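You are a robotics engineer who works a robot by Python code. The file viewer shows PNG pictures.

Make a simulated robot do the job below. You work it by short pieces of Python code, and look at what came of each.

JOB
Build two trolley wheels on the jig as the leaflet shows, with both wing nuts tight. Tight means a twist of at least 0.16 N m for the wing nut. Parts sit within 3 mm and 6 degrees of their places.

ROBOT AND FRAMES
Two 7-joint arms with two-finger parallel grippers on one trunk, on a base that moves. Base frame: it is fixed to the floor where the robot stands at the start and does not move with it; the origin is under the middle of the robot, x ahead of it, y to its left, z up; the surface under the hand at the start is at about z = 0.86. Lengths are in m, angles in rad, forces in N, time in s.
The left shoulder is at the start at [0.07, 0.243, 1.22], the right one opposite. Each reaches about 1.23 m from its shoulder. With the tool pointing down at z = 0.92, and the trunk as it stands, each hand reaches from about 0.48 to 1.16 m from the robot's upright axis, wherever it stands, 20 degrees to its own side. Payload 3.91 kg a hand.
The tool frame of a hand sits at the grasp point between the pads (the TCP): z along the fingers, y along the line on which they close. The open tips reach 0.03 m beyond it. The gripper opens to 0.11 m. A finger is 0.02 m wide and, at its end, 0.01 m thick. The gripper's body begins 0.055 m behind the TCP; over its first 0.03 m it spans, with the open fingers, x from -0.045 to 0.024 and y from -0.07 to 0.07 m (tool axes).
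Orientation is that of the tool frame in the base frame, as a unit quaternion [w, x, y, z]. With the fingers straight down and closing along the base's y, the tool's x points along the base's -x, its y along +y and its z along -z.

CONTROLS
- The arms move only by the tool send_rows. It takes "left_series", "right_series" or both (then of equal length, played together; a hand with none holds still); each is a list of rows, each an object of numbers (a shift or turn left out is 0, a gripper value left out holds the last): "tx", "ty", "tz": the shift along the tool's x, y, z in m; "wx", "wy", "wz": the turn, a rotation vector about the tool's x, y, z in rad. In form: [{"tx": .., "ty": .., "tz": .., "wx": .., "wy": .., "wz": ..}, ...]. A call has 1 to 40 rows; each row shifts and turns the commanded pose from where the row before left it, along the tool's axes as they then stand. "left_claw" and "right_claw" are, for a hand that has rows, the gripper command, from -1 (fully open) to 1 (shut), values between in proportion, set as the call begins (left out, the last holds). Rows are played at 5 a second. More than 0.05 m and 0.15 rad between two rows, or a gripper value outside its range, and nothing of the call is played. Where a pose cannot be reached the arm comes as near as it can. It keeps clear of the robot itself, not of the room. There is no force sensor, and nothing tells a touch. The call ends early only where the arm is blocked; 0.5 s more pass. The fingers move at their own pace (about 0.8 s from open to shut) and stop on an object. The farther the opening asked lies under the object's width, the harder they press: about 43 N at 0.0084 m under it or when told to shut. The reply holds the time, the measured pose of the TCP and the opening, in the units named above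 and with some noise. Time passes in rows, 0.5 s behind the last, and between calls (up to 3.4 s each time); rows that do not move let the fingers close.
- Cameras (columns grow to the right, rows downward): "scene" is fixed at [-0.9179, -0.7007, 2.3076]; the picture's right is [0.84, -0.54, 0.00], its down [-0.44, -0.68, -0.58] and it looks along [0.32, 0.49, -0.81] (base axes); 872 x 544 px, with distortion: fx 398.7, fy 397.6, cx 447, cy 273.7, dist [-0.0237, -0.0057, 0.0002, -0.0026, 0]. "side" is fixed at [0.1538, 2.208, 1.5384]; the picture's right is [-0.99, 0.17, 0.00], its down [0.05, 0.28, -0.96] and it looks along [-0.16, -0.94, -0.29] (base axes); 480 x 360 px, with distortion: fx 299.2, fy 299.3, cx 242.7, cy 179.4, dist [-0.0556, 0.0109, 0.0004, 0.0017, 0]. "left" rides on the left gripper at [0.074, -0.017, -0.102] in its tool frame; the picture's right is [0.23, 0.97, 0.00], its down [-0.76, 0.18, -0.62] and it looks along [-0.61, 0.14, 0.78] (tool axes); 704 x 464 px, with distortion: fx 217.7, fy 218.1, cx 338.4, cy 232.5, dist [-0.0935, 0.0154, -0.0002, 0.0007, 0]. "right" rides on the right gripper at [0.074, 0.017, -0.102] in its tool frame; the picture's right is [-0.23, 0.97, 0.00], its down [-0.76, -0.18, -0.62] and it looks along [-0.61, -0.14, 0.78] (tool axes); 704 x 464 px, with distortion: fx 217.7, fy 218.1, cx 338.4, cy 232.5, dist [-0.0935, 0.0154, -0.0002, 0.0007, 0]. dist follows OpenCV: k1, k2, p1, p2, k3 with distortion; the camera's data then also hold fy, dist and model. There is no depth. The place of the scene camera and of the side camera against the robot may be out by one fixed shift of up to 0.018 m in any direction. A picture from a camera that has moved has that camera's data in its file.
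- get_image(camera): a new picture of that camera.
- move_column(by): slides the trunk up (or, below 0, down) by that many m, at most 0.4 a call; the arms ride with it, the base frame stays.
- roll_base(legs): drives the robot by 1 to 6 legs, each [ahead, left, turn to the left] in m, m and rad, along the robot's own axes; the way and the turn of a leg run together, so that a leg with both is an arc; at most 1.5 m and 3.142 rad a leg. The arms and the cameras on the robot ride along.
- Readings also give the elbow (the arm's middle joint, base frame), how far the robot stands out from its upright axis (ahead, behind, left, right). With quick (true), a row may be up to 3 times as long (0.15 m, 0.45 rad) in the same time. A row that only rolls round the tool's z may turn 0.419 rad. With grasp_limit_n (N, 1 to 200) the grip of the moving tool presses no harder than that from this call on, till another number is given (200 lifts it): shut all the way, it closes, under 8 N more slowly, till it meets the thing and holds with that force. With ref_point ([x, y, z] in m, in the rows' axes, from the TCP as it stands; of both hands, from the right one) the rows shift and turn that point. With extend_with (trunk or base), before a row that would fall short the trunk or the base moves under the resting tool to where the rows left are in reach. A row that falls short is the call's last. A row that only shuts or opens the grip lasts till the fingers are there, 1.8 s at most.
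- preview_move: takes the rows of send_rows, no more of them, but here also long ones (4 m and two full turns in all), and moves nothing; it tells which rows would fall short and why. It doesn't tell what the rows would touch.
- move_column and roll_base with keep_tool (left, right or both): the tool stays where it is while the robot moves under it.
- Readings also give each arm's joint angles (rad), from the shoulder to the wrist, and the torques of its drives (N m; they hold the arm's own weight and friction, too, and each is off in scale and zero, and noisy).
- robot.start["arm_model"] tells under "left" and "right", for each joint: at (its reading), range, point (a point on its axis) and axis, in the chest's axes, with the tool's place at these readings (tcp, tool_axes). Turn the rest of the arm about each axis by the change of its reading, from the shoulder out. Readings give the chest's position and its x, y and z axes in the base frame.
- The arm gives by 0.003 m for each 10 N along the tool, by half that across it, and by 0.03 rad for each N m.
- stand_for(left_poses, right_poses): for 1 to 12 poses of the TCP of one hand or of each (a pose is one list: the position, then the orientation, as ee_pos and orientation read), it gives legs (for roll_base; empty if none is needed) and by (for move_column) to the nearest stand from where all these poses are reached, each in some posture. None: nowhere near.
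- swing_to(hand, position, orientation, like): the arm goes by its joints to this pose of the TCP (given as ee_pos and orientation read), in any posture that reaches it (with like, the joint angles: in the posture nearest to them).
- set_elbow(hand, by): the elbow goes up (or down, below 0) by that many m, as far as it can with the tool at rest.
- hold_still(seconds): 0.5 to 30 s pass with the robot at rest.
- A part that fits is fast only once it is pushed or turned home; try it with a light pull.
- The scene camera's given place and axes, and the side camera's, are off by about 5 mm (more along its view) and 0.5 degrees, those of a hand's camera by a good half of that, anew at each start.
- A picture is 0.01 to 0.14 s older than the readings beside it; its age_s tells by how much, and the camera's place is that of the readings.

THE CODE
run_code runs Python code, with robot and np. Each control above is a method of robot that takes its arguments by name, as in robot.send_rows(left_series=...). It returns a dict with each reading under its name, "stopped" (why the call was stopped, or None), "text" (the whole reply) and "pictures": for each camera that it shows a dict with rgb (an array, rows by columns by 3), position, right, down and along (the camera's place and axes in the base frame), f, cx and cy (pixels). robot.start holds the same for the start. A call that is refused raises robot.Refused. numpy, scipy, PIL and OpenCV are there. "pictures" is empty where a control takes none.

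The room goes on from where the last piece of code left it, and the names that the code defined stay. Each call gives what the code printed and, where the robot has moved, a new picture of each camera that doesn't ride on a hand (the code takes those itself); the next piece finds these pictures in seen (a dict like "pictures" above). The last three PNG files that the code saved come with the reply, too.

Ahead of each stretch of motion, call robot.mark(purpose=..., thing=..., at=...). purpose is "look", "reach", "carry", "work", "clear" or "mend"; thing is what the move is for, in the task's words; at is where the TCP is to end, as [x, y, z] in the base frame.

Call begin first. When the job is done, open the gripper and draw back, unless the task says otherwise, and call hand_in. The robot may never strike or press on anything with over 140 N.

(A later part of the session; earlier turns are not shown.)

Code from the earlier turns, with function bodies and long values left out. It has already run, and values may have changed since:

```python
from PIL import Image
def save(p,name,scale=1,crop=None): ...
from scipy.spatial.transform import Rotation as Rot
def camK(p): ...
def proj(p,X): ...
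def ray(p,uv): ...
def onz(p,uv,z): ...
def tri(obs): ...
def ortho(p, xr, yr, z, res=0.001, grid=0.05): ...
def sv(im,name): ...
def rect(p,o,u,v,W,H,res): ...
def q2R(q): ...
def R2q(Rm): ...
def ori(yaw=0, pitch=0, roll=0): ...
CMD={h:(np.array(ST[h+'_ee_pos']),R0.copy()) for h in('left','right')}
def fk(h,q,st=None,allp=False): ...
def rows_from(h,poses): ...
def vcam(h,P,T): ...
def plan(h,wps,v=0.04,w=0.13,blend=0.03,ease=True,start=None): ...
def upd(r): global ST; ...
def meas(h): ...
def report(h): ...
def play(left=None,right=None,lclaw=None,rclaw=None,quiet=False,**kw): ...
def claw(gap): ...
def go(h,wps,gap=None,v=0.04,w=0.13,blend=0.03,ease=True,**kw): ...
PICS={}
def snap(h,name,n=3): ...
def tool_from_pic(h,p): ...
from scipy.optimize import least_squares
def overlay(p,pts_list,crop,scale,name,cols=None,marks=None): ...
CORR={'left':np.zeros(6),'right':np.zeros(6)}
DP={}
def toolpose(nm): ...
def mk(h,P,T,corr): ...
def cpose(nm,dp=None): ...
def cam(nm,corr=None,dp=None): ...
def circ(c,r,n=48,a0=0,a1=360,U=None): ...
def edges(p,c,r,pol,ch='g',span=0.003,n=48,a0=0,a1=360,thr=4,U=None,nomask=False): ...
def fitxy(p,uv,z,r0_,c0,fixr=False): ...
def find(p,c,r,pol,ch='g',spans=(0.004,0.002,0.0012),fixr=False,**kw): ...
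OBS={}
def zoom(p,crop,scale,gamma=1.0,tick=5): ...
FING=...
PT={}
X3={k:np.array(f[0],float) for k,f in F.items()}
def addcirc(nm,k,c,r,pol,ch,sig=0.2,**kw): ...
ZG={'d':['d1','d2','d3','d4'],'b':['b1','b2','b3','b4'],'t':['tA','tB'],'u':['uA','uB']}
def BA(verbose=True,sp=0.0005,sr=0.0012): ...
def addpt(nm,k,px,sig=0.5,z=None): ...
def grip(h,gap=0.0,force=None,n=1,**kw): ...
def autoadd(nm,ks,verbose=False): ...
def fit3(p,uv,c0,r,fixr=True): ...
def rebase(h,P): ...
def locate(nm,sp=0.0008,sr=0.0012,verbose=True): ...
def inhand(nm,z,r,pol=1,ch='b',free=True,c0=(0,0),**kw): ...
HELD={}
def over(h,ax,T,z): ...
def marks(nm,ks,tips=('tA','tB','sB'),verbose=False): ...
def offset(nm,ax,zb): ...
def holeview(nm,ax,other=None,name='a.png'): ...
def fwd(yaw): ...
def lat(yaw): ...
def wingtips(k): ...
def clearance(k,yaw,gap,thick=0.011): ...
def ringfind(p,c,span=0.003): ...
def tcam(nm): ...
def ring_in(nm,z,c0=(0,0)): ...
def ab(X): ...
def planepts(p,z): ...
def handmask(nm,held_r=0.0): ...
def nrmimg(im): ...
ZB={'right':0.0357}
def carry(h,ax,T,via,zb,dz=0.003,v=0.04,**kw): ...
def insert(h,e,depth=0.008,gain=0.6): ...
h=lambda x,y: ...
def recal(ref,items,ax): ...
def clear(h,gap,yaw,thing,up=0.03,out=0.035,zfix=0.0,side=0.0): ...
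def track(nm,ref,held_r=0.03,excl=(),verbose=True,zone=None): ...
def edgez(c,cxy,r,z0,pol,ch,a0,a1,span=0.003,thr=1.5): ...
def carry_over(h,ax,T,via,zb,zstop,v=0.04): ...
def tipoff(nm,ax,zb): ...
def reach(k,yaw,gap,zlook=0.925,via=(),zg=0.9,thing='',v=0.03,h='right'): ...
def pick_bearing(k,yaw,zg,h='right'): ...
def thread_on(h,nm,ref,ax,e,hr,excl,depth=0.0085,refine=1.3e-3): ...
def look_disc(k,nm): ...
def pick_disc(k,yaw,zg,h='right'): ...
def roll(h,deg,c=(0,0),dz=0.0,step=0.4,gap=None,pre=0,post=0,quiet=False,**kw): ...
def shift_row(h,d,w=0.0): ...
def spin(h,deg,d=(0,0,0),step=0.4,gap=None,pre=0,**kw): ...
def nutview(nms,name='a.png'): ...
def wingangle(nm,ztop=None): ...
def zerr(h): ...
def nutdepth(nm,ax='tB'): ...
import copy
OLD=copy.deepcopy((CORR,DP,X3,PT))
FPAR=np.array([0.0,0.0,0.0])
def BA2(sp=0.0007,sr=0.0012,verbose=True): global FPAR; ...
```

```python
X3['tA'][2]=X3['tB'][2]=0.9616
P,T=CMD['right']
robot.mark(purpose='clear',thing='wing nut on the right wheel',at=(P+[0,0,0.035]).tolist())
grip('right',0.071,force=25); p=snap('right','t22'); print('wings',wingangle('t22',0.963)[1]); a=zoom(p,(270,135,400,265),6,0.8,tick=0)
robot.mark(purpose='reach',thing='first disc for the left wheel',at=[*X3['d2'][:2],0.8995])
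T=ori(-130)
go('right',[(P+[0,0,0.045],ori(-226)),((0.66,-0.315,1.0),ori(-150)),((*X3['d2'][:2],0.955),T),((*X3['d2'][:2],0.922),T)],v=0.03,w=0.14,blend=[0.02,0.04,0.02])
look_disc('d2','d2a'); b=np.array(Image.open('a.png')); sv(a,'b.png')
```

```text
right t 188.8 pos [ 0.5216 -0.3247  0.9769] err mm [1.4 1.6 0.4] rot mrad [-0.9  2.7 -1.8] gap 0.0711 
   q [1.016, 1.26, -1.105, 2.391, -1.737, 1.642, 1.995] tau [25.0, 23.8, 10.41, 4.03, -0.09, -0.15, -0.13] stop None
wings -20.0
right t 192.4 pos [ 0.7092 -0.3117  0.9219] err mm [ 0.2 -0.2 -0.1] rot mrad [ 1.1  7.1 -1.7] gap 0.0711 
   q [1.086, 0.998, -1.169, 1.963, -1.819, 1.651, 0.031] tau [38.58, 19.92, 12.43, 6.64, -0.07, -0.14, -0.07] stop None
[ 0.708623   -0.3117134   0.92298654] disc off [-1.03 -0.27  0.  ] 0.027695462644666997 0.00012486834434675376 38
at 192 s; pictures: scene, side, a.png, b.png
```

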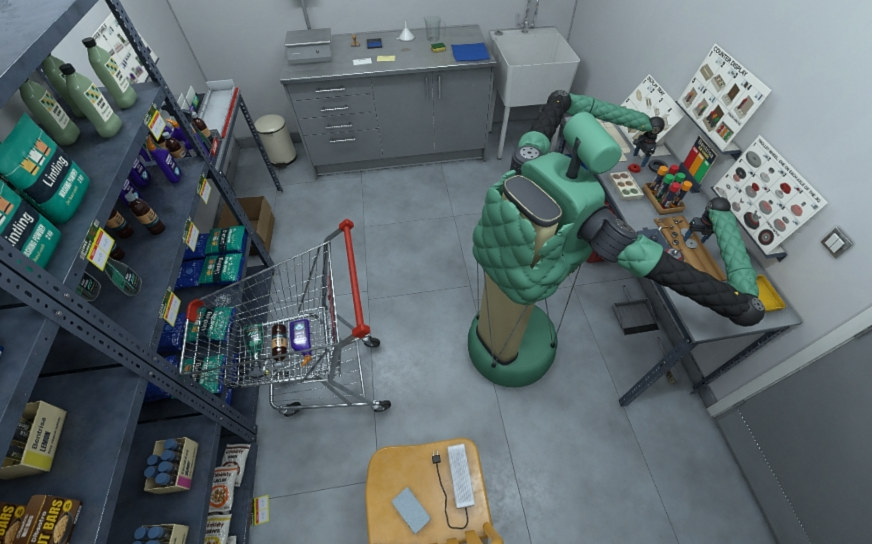

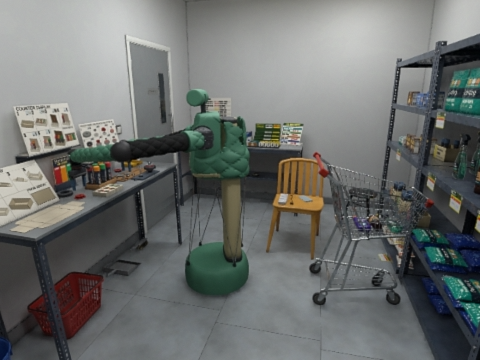

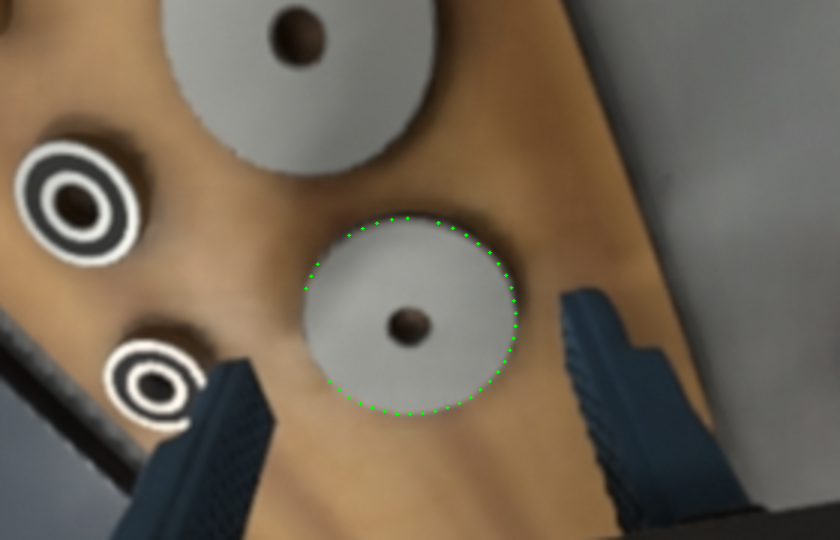

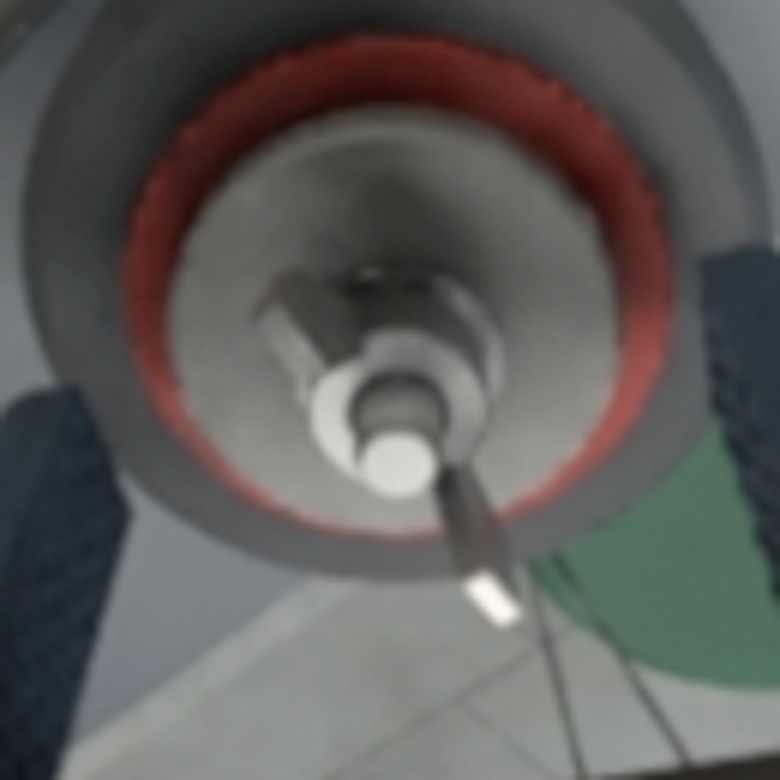

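```python
X3['d2'][:2]+=[-0.0008,-0.0002]
pick_disc('d2',-130,0.8995)
for k_ in [k_ for k_ in PT if k_[1]=='d2']: pass
X3['d2'][:2]-=[-0.0008,-0.0002]
robot.mark(purpose='carry',thing='disc onto the left axle',at=[0.578,-0.194,0.922])
P=CMD['right'][0]; T=ori(-30)
go('right',[(P+[0,0,0.05],ori(-124)),((0.622,-0.228,1.008),T)],v=0.035,w=0.14,blend=0.03)
p=snap('right','c2')
def ringadd(nm,ks):
    for k in ks:
        c=cam(nm); q=proj(c,X3[k])
        if 20<q[0]<684 and 20<q[1]<245:
            o=ringfind(c,X3[k])
            if o and o['n']>=40 and o['rms']<0.00018: PT[nm,k]=(proj(c,o['c']),0.2); OBS[nm,k]=o['uv']; print(nm,k,np.round((o['c']-X3[k])*1e3,1))
ringadd('c2',['b1','b2']); autoadd('c2',['d1'],True)
oo=addcirc('c2','tA',X3['tA'],0.004,1,'g',spans=(0.002,0.0015,0.001),n=32,sig=0.15); print(np.round((oo['c']-X3['tA'])*1e3,1),oo['r'],oo['n'],oo['rms'])
overlay(p,[v_ for (n_,k),v_ in OBS.items() if n_=='c2'],(0,0,704,300),2,'a.png');
```

```text
right t 193.5 pos [ 0.7092 -0.3118  0.8984] err mm [ 1.  -0.1 -1.1] rot mrad [ 1.9  5.3 -3.5] gap 0.0711 
   q [1.082, 1.0, -1.204, 1.953, -1.834, 1.614, 0.03] tau [39.08, 19.18, 11.89, 6.41, -0.09, -0.16, -0.03] stop None
in hand [-0.74 -0.32 27.11] r 27.9 rms 0.21 61 | free [-1.58 -0.69 28.81] tilt deg [-1.6  0.8]
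right t 195.2 pos [ 0.7089 -0.3104  0.9014] err mm [0.7 1.3 1.9] rot mrad [ 1.9  5.3 -3.5] gap 0.0536 
   q [1.082, 1.0, -1.203, 1.955, -1.834, 1.613, 0.03] tau [38.4, 19.44, 12.49, 6.35, -0.11, -0.21, -0.08] stop None
in hand [-0.2  -0.4  27.61] r 27.91 rms 0.15 53 | free [-0.68 -0.58 28.53] tilt deg [-0.7  0.5]
in hand [-0.48 -0.47 28.07] r 28.01 rms 0.15 53 | free [-0.68 -0.58 28.53] tilt deg [-0.7  0.5]
right t 198.5 pos [ 0.6207 -0.2276  1.0093] err mm [-1.3  0.4  1.3] rot mrad [ 1.   3.9 -0.3] gap 0.0536 
   q [1.243, 0.97, -1.222, 2.197, -1.684, 1.737, -1.433] tau [36.76, 11.45, 11.34, 3.47, 0.1, -0.02, -0.1] stop None
[-0.3 -0.1  0. ] 0.004071224405146001 32 4.294297007031114e-05
at 198 s; pictures: scene, side, a.png
```

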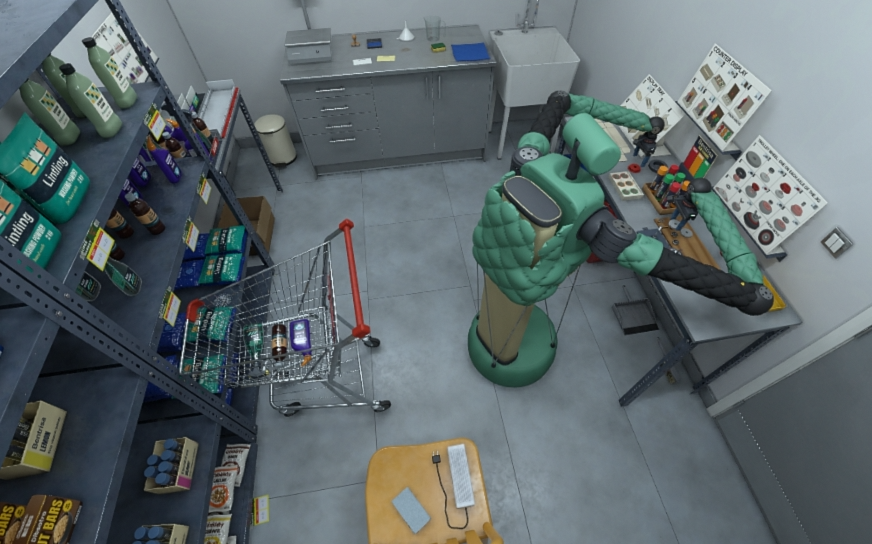

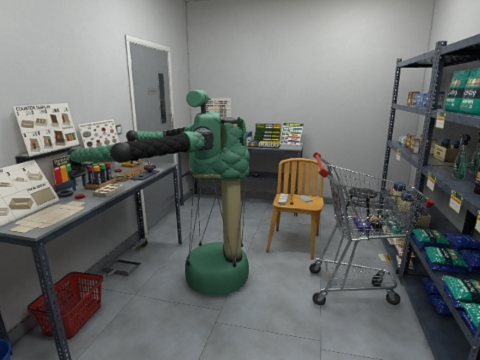

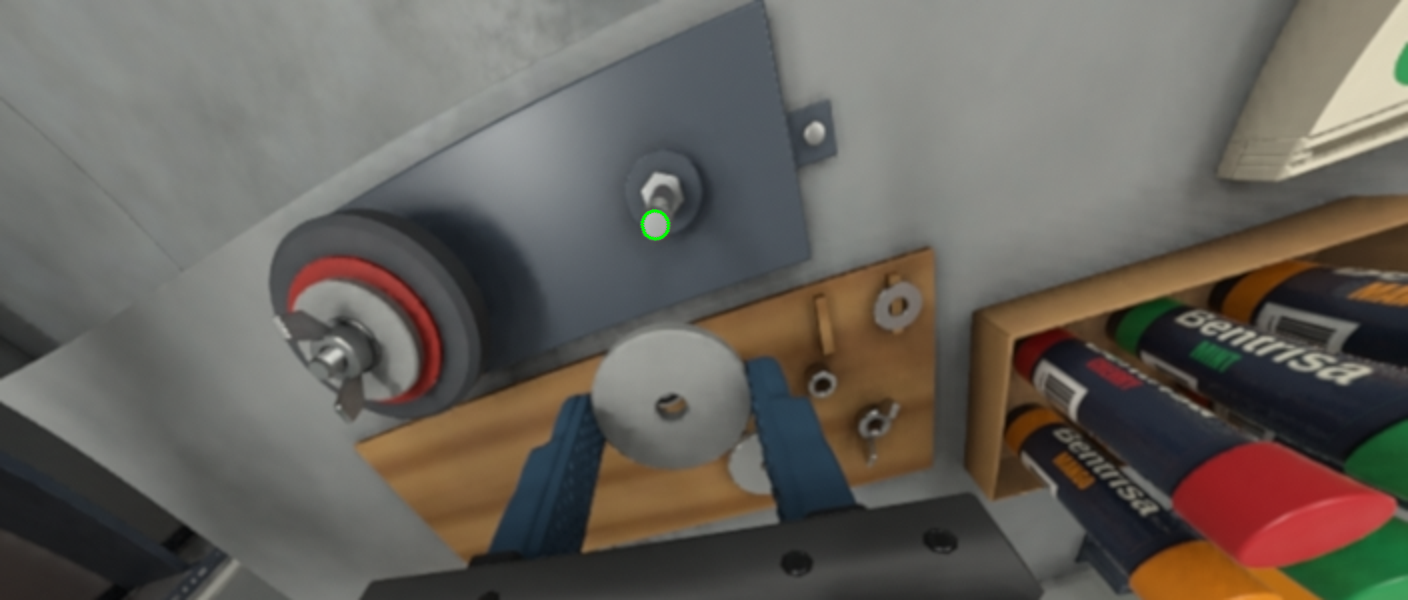

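```python
DP['c2']=np.array([0.0003,0.0001,0,0,0,0])
H=over('right','tA',T,X3['tA'][2]+ZB['right']+0.003)
poses=plan('right',[(H+[0,0,0.004],T)],v=0.022)+[(H+[0,0,0.001],T),(H,T)]
play(right=poses)
EXA=[('tB',0.052,0.895,0.965)]
ZONE=((0.870,(0.53,0.668,-0.185,0.116)),(0.8635,(0.58,0.64,0.116,0.15)),(0.8645,(0.668,0.85,-0.245,0.195)))
p=snap('right','hA'); o=inhand('hA',HELD['right'][2],0.0055,-1,spans=(0.002,0.0015,0.001),n=36); e0=offset('hA','tA',ZB['right']); track('hA','c2',0.03,excl=EXA,zone=ZONE); e=offset('hA','tA',ZB['right']); holeview('hA','tA')
```

```text
right t 200.1 pos [ 0.5773 -0.1935  0.9995] err mm [-0.6 -0.4 -0.7] rot mrad [ 1.   3.9 -2.2] gap 0.0536 
   q [1.223, 0.937, -1.232, 2.29, -1.696, 1.744, -1.311] tau [36.81, 11.97, 10.9, 2.59, 0.04, 0.0, -0.19] stop None
in hand [-0.71 -0.39 28.07] r 5.49 rms 0.16 34 | free [ 1.19  0.1  24.81] tilt deg [4.  0.6]
part bottom minus axle tip, mm [-0.69  1.29  2.95]
hA tracked 15 inl 6 med px 1.28 dp [ 0.5 -0.3  0.2 -0.   0.   0. ] -> [ 0.5778 -0.1922  1.0003]
part bottom minus axle tip, mm [-0.16  0.96  3.11]
at 200 s; pictures: scene, side, a.png
```

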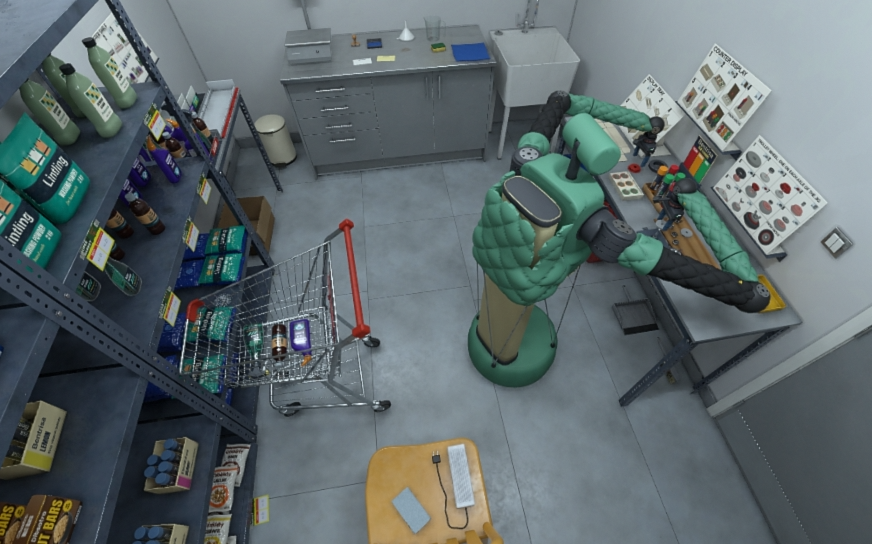

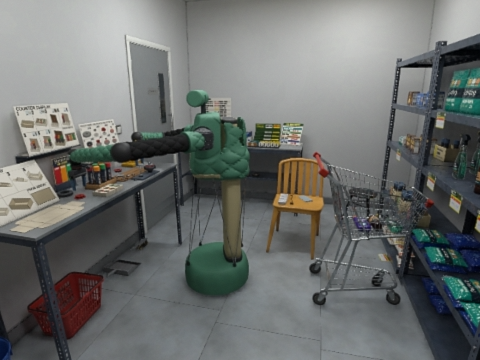

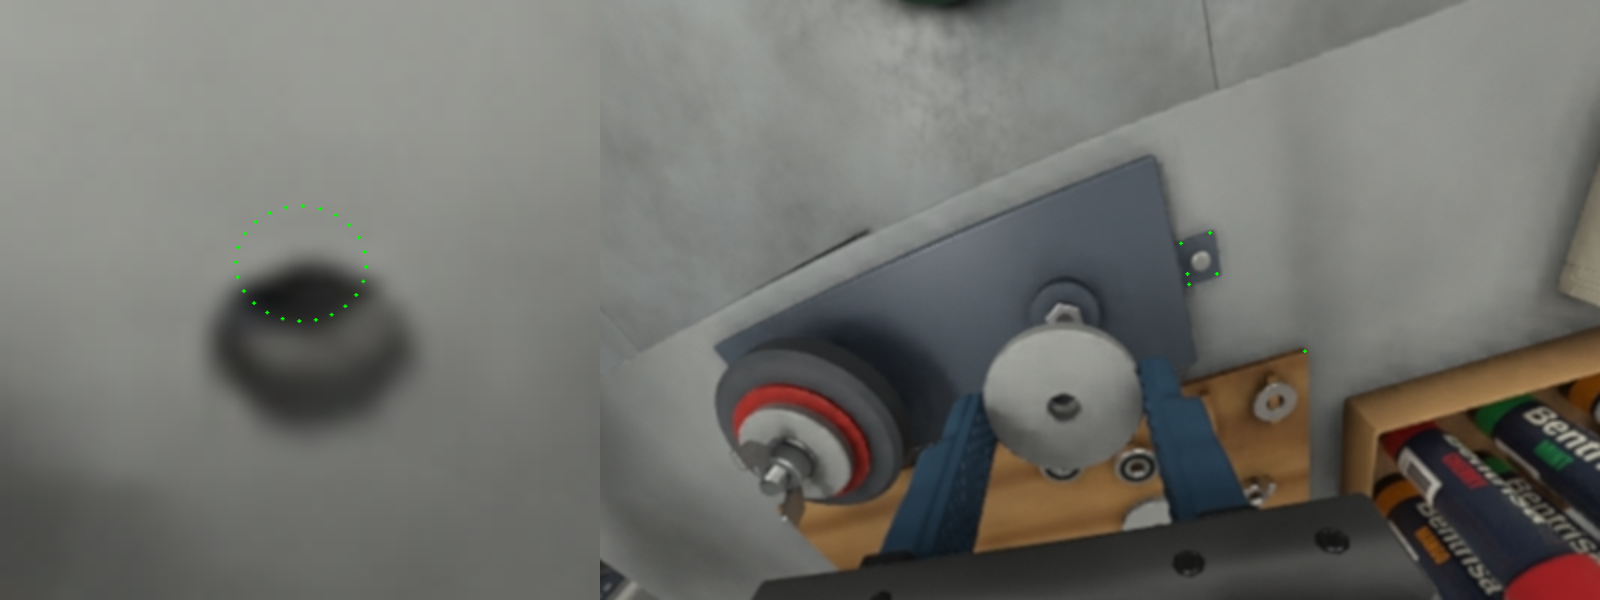

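```python
import inspect
snap('right','hA2'); track('hA2','c2',0.03,excl=EXA); e=offset('hA2','tA',ZB['right']); print(DP.get('hA'), toolpose('hA')[0], toolpose('hA2')[0])
holeview('hA2','tA')
```

```text
hA2 tracked 8 inl 2 med px 0.78 dp [ 1.5 -0.8 -0.  -0.2 -0.2  0.2] -> [ 0.5788 -0.1927  1.0001]
part bottom minus axle tip, mm [0.84 0.44 2.92]
[ 5.25549275e-04 -3.28449095e-04  1.59086114e-04 -3.50000437e-05
  2.11292702e-05  4.01925022e-05] [ 0.57727634 -0.19188568  1.00012139] [ 0.57727634 -0.19188568  1.00012139]
at 200 s; pictures: a.png
```

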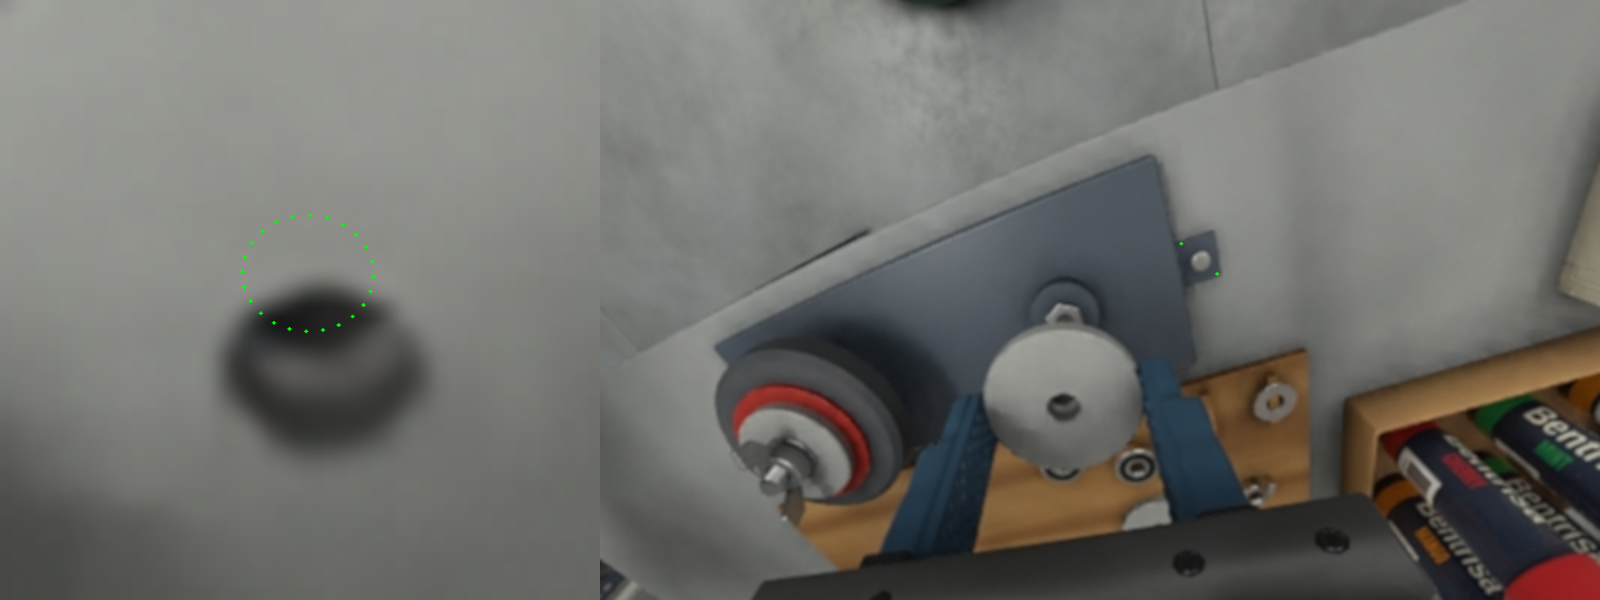

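```python
print(list(PICS.keys())); print(list(X3.keys())); print({k:np.round(v*1e3,1) for k,v in DP.items() if k in('c2','hA')})
p=PICS['hA2']; print(tool_from_pic('right',p)[0],p['tcp'][0],p['cmd'][0])
c=cam('hA2',dp=np.zeros(6))
sv(np.hstack([zoom(PICS['hA2'],(295,125,385,235),7,0.7,tick=5), np.array(Image.fromarray(PICS['c2']['rgb']).resize((1168,770)))]),'a.png')
```

```text
['leaf', 'v1', 'v2', 'r0', 'l0', 'g1o', 'g1c', 'g2', 'g3', 'g4', 'c1', 'h1', 'h1b', 'h2', 'h3', 'h4', 'h5', 'k1', 'k2', 'k3', 'k4', 'k5', 'k6', 'k7', 'm1', 'L1', 'm2', 'm3', 'm4', 'm5', 'm6', 'm7', 'p1a', 'p1b', 'p1c', 'p1d', 'p1e', 'p1f', 'p1g', 'y1', 'y2', 'y3', 'y4', 'y5', 'y6', 'y7', 'u1', 'u2', 'u3', 'u4', 'u5', 'u6', 'u7', 'b3a', 'b3b', 'b3c', 'b3d', 'b3ex', 'b3e', 'b3f', 'b3g', 'd3a', 'd3b', 'd3c', 'd3d', 'd3e', 'd3f', 'd3g', 'w1a', 'w1b', 'w1c', 'w1d', 'w1e', 'w1f', 'w1g', 'w1h', 'n1a', 'n1b', 'n1c', 'n1d', 'n1ex', 'n1e', 'n1f', 't1', 't2', 't3', 't4', 't5', 't6', 't7', 't8', 't9', 't10', 't11', 't12', 't13', 't14', 't15_0', 't15_1', 't15_2', 't15_3', 't16', 't17', 't18_0', 't18_1', 't19', 't20', 't21', 't22', 'd2a', 'd2b', 'd2c', 'c2', 'hA', 'hA2']
['d1', 'd2', 'd3', 'd4', 'b1', 'b2', 'b3', 'b4', 'uB', 'uA', 'tB', 'tA', 'sB', 'c1', 'c2', 'c3', 'p1', 'p2', 'n1', 'n2', 'w1', 'w2', 'd4b', 'l1', 'l2', 'yB']
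{'c2': array([0.3, 0.1, 0. , 0. , 0. , 0. ]), 'hA': array([ 0.5, -0.3,  0.2, -0. ,  0. ,  0. ])}
[ 0.57725267 -0.19027135  1.00074279] [ 0.5773 -0.1935  0.9995] [ 0.57785193 -0.193119    1.00016757]
at 200 s; pictures: a.png
```

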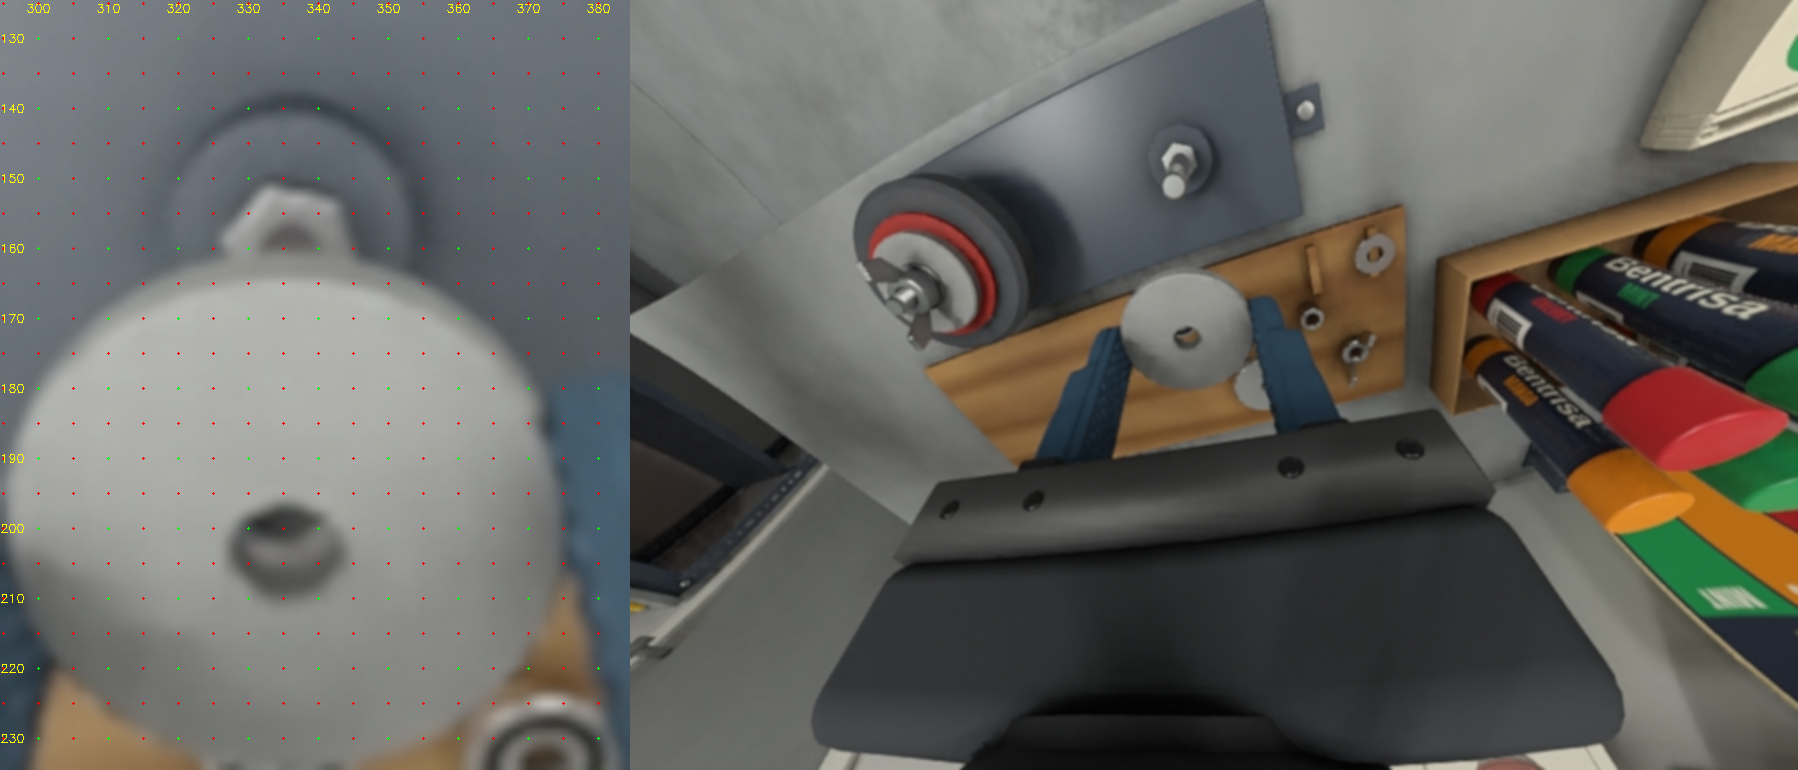

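```python
for nm in ['h1','h1b','h2','h3','hA2','c2']:
    P,T=cpose(nm); print(nm,np.round(P,4),np.round(np.degrees(np.arctan2(-T[1,0],-T[0,0])),1), np.round(DP.get(nm,np.zeros(6))*1e3,1))
ims=[]
for nm,ax in [('h1b','tB'),('hA2','tA'),('c2','tA')]:
    c=cam(nm,dp=(np.zeros(6) if nm=='hA2' else None)); q=np.round(proj(c,[*X3[ax][:2],0.89])).astype(int)
    ims.append(overlay(c,[proj(c,circ([*X3[ax][:2],0.880],0.018,40)),proj(c,circ(X3[ax],0.004,16))],(q[0]-30,q[1]-35,q[0]+30,q[1]+55),10,None))
sv(np.hstack(ims),'a.png')
```

```text
h1 [ 0.52   -0.3242  0.9988] -29.8 [ 0.9 -0.4  0.6 -0.  -0.8 -0.4]
h1b [ 0.519  -0.3239  0.9982] -29.8 [0. 0. 0. 0. 0. 0.]
h2 [ 0.522  -0.3264  0.9993] -29.8 [-0.1  0.3 -0.   0.1  0.1  0.2]
h3 [ 0.5214 -0.3265  0.9915] -29.8 [ 0.8 -0.4  0.5  0.2  2.1  1. ]
hA2 [ 0.5788 -0.1927  1.0001] -30.0 [ 1.5 -0.8 -0.  -0.2 -0.2  0.2]
c2 [ 0.6214 -0.2265  1.009 ] -29.9 [0.3 0.1 0.  0.  0.  0. ]
at 200 s; pictures: a.png
```

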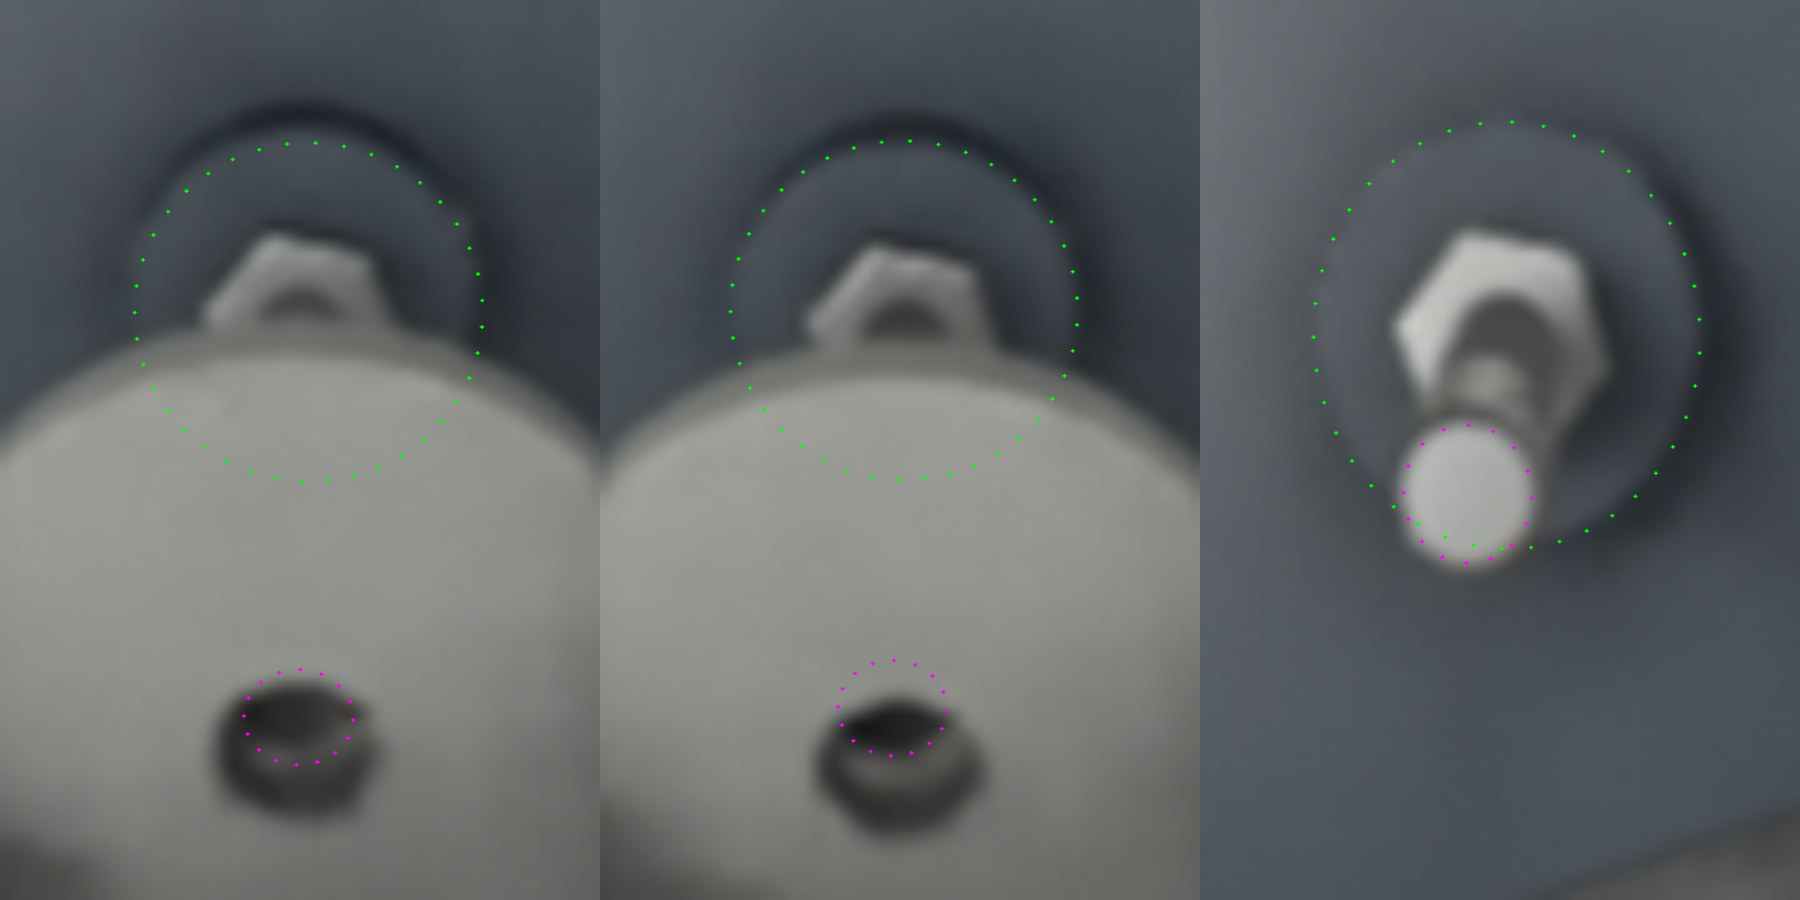

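```python
def shift_between(a,b,box,mask=None):
    ga=PICS[a]['rgb'].astype(np.float32).mean(2); gb=PICS[b]['rgb'].astype(np.float32).mean(2)
    from scipy.ndimage import map_coordinates as mc, gaussian_filter as gf
    ga=np.log(ga+10); gb=np.log(gb+10); ga=ga-gf(ga,4); gb=gb-gf(gb,4)
    ys,xs=np.mgrid[box[1]:box[3],box[0]:box[2]]; A=ga[ys,xs]; best=[]
    for dx in np.arange(-4,4,0.1):
        for dy in np.arange(-4,4,0.1):
            B=mc(gb,[ys+dy,xs+dx],order=1); best.append((np.corrcoef(A.ravel(),B.ravel())[0,1],dx,dy))
    return max(best)
for ref in('h2','h1'):
    s=shift_between(ref,'hA2',(315,134,358,156)); c=cam(ref); X0=np.array([*X3['tB'][:2],0.884]); q=proj(c,X0)+np.array(s[1:])
    P,T=cpose(ref); Pa=np.array([0,0,1.0001]); 
    ca=mk('right',Pa,toolpose('hA2')[1],CORR['right']); Y=onz(ca,q,0.884)
    est=X3['tA'][:2]-np.ravel(Y)[:2]; print(ref,np.round(s,2),'TCP',np.round(est,4),'offset mm',np.round((est+(toolpose('hA2')[1]@HELD['right'])[:2]-X3['tA'][:2])*1e3,2))
sv(np.hstack([zoom(PICS[n],(305,130,370,220),9,0.8,tick=5) for n in('h2','hA2')]),'a.png')
```

```text
h2 [0.98 0.3  2.  ] TCP [ 0.5769 -0.1921] offset mm [-1.    1.02]
h1 [ 0.98  0.2  -0.9 ] TCP [ 0.577 -0.192] offset mm [-0.92  1.18]
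at 200 s; pictures: a.png
```

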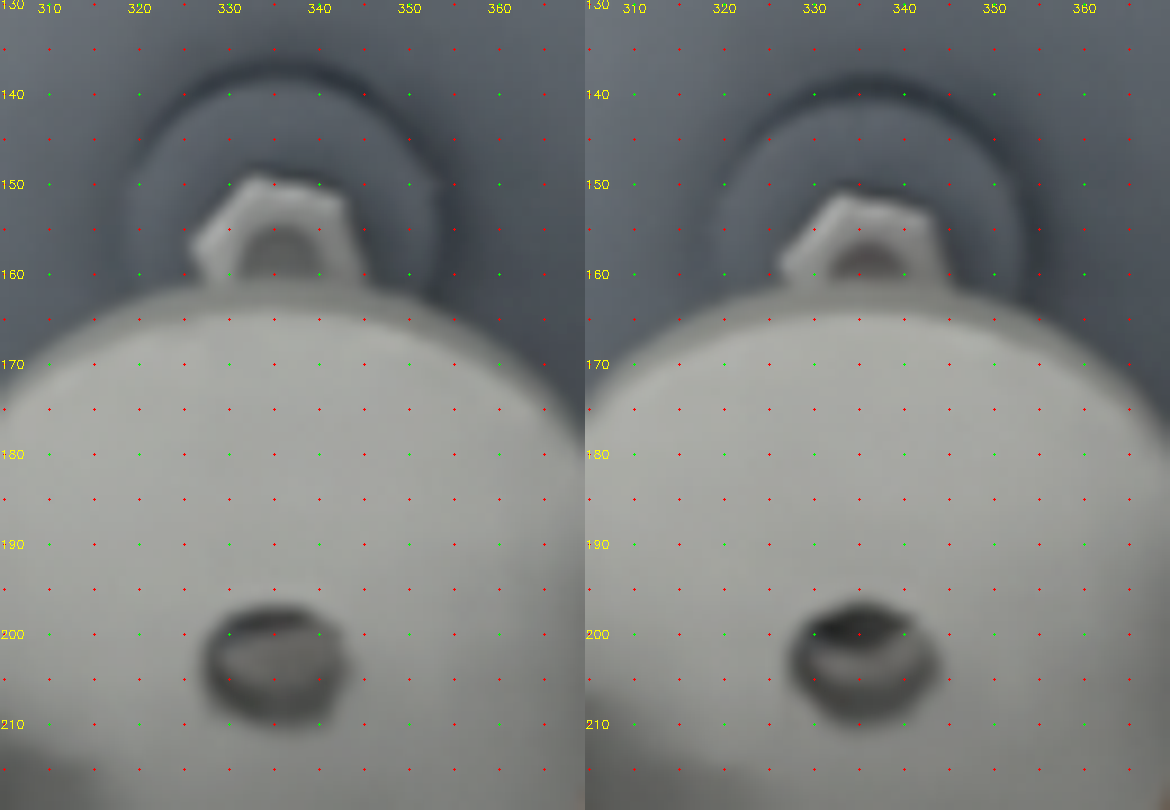

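```python
DP['hA']=np.r_[np.array([0.5770,-0.1921])-toolpose('hA')[0][:2],0,0,0,0]
e=offset('hA','tA',ZB['right'])
robot.mark(purpose='carry',thing='lower disc of the second wheel',at=[0.578,-0.193,0.9235])
P,T_=CMD['right']; play(right=[(P-0.8*np.array([e[0],e[1],0])-[0,0,0.0005],T_)])
snap('right','hB'); track('hB','hA',0.03,excl=EXA); e=offset('hB','tA',ZB['right']); print(shift_between('h2','hB',(315,134,358,156)))
holeview('hB','tA')
```

```text
part bottom minus axle tip, mm [-0.96  1.08  2.95]
right t 200.6 pos [ 0.5778 -0.1938  0.9994] err mm [-0.8  0.2 -0.3] rot mrad [ 1.   3.9 -2.2] gap 0.0536 
   q [1.223, 0.937, -1.232, 2.288, -1.696, 1.744, -1.311] tau [36.06, 11.28, 10.32, 3.78, 0.02, -0.2, -0.17] stop None
hB tracked 14 inl 13 med px 0.12 dp [ 0.1  0.6 -0.1  0.3 -0.2 -1. ] -> [ 0.5775 -0.1922  0.9999]
part bottom minus axle tip, mm [-0.4   0.96  2.73]
(np.float64(0.9676473123831544), np.float64(0.1000000000000032), np.float64(1.5000000000000053))
at 201 s; pictures: scene, side, a.png
```

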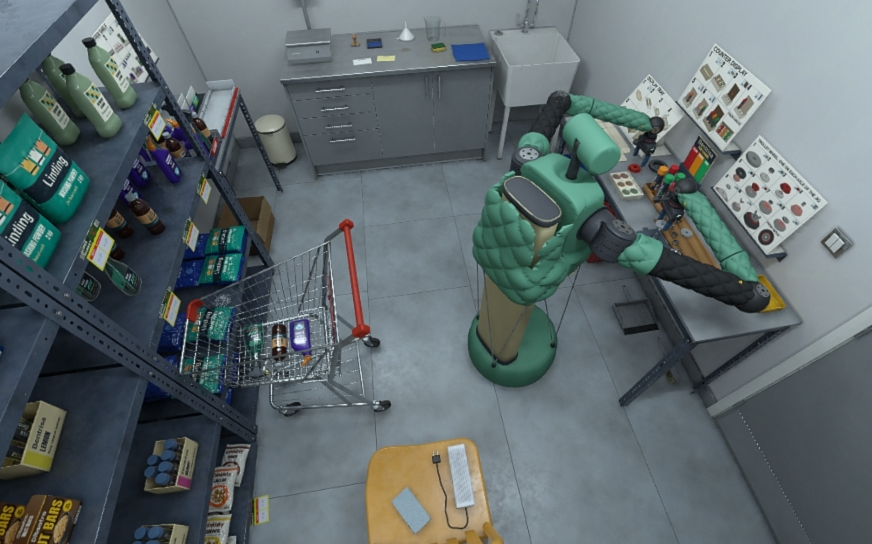

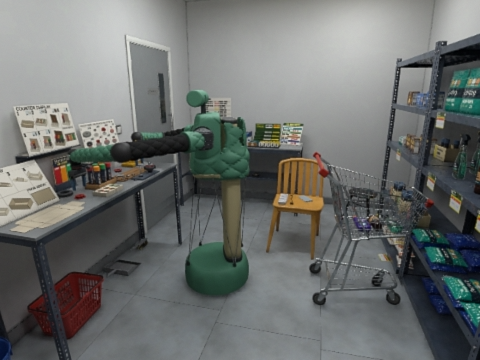

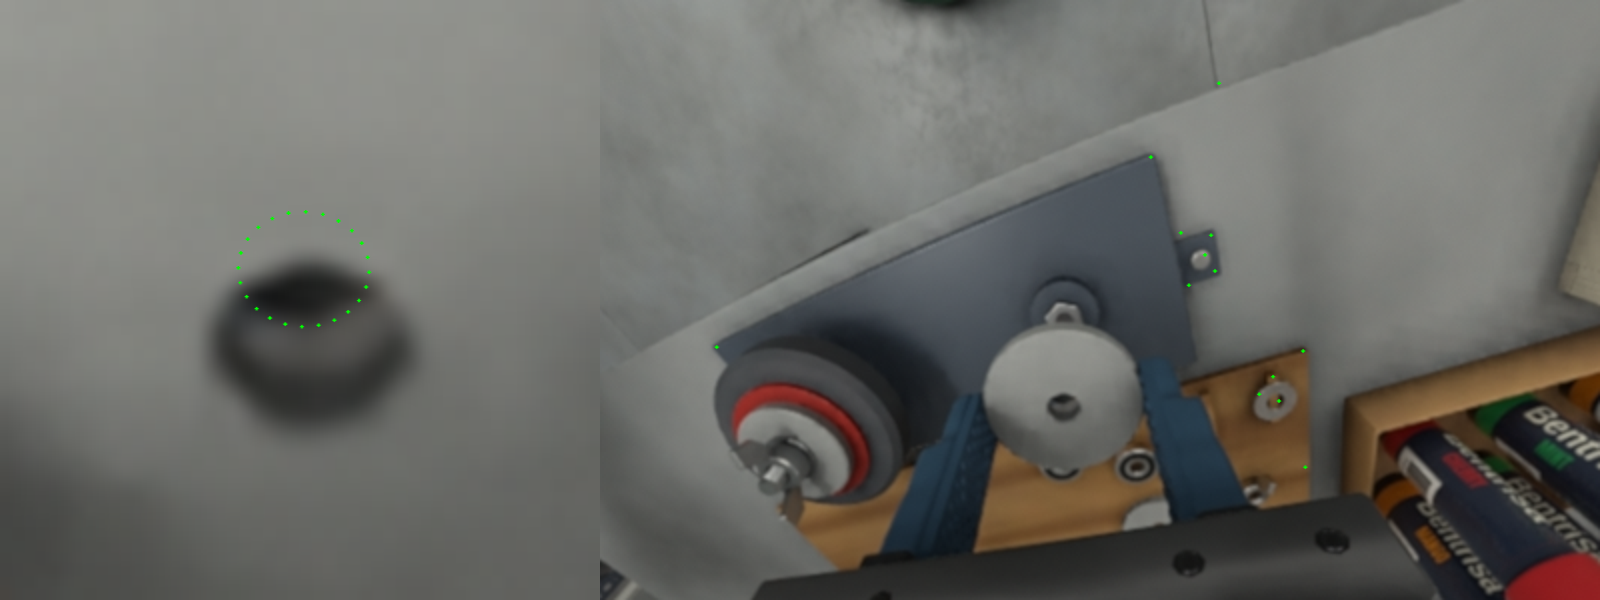

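```python
e,dz=thread_on('right','hC','hA','tA',e*np.array([0.8,0.7,1]),0.03,EXA); print(dz)
holeview('hC','tA')
```

```text
right t 201.6 pos [ 0.5787 -0.1935  0.9902] err mm [-0.1  0.9 -1. ] rot mrad [ 1.   3.9 -2.2] gap 0.0536 
   q [1.213, 0.941, -1.239, 2.285, -1.712, 1.735, -1.318] tau [36.96, 11.58, 10.92, 4.34, -0.11, -0.28, -0.11] stop None
hC tracked 14 inl 13 med px 0.22 dp [ 0.2 -0.4  0.1 -0.3  0.7 -1.4] -> [ 0.5785 -0.1935  0.9917]
part bottom minus axle tip, mm [ 0.5  -0.35 -5.43]
-0.0009675676977052294
at 202 s; pictures: scene, side, a.png
```

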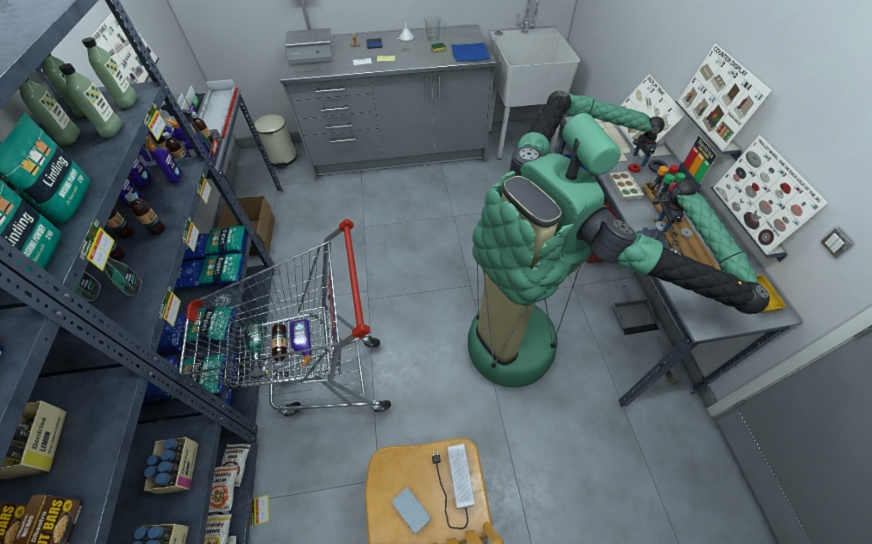

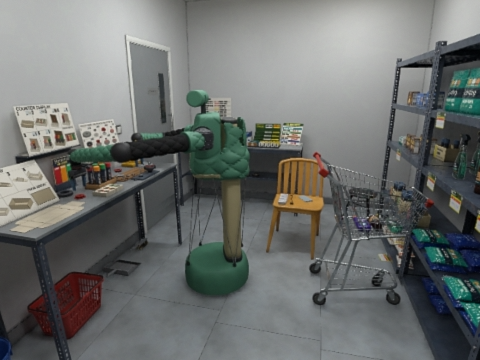

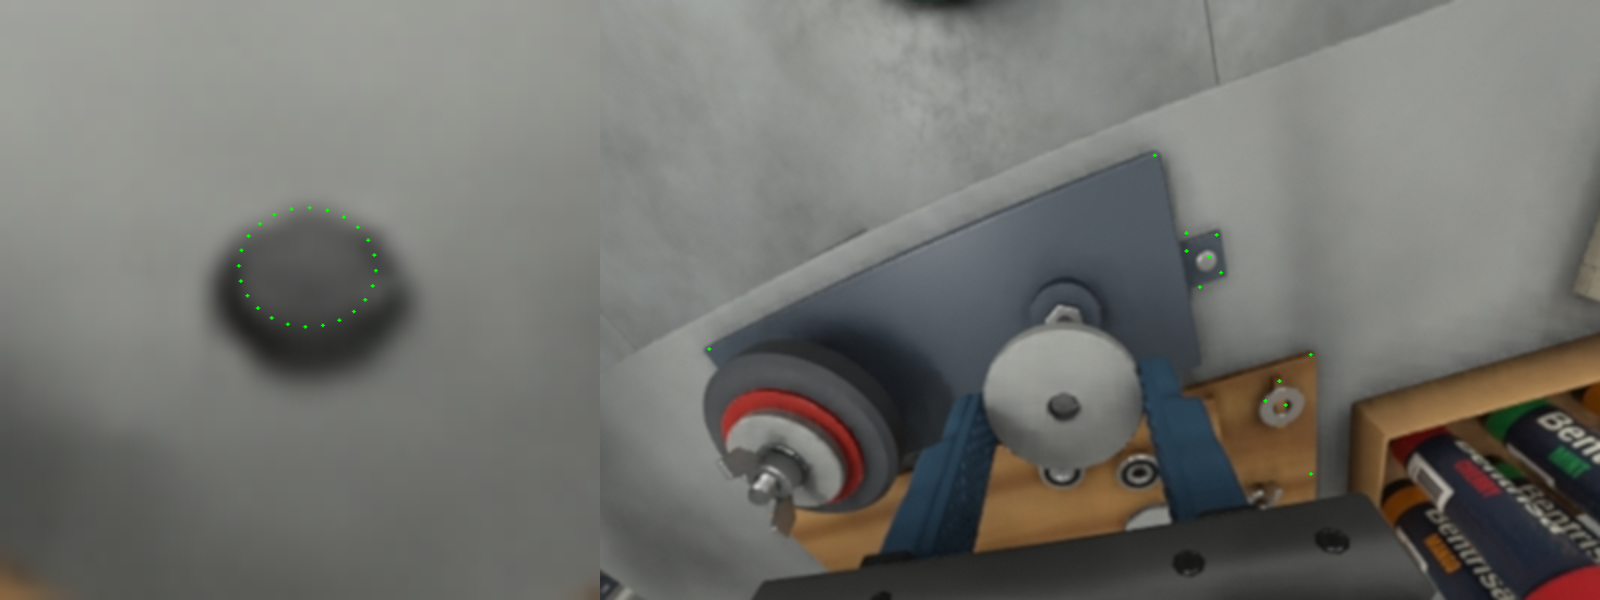

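```python
T_=CMD['right'][1]
go('right',[((0.5781,-0.1936,0.965),T_),((0.5780,-0.1934,0.929),T_)],v=0.016,blend=0.01)
snap('right','hD'); track('hD','hA',0.03,excl=EXA); e=offset('hD','tA',ZB['right']); o=inhand('hD',HELD['right'][2],0.028)
save(PICS['hD'],'a.png',2,(104,0,604,300))
```

```text
right t 203.0 pos [ 0.5767 -0.1934  0.9306] err mm [-1.3  0.   1.6] rot mrad [ 0.5  1.9 -2.2] gap 0.0536 
   q [1.136, 0.942, -1.297, 2.269, -1.826, 1.667, -1.337] tau [33.76, 12.19, 9.99, 7.32, 0.34, -0.4, -0.17] stop None
hD tracked 14 inl 6 med px 0.81 dp [ 0.4 -0.1  0.9  0.5 -0.3 -0.1] -> [ 0.5776 -0.1931  0.9324]
part bottom minus axle tip, mm [-2.700e-01  2.000e-02 -6.478e+01]
in hand [-0.62 -0.44 28.07] r 28.1 rms 0.25 39 | free [-0.39 -0.49 27.56] tilt deg [-0.6 -0.5]
at 203 s; pictures: scene, side, a.png
```

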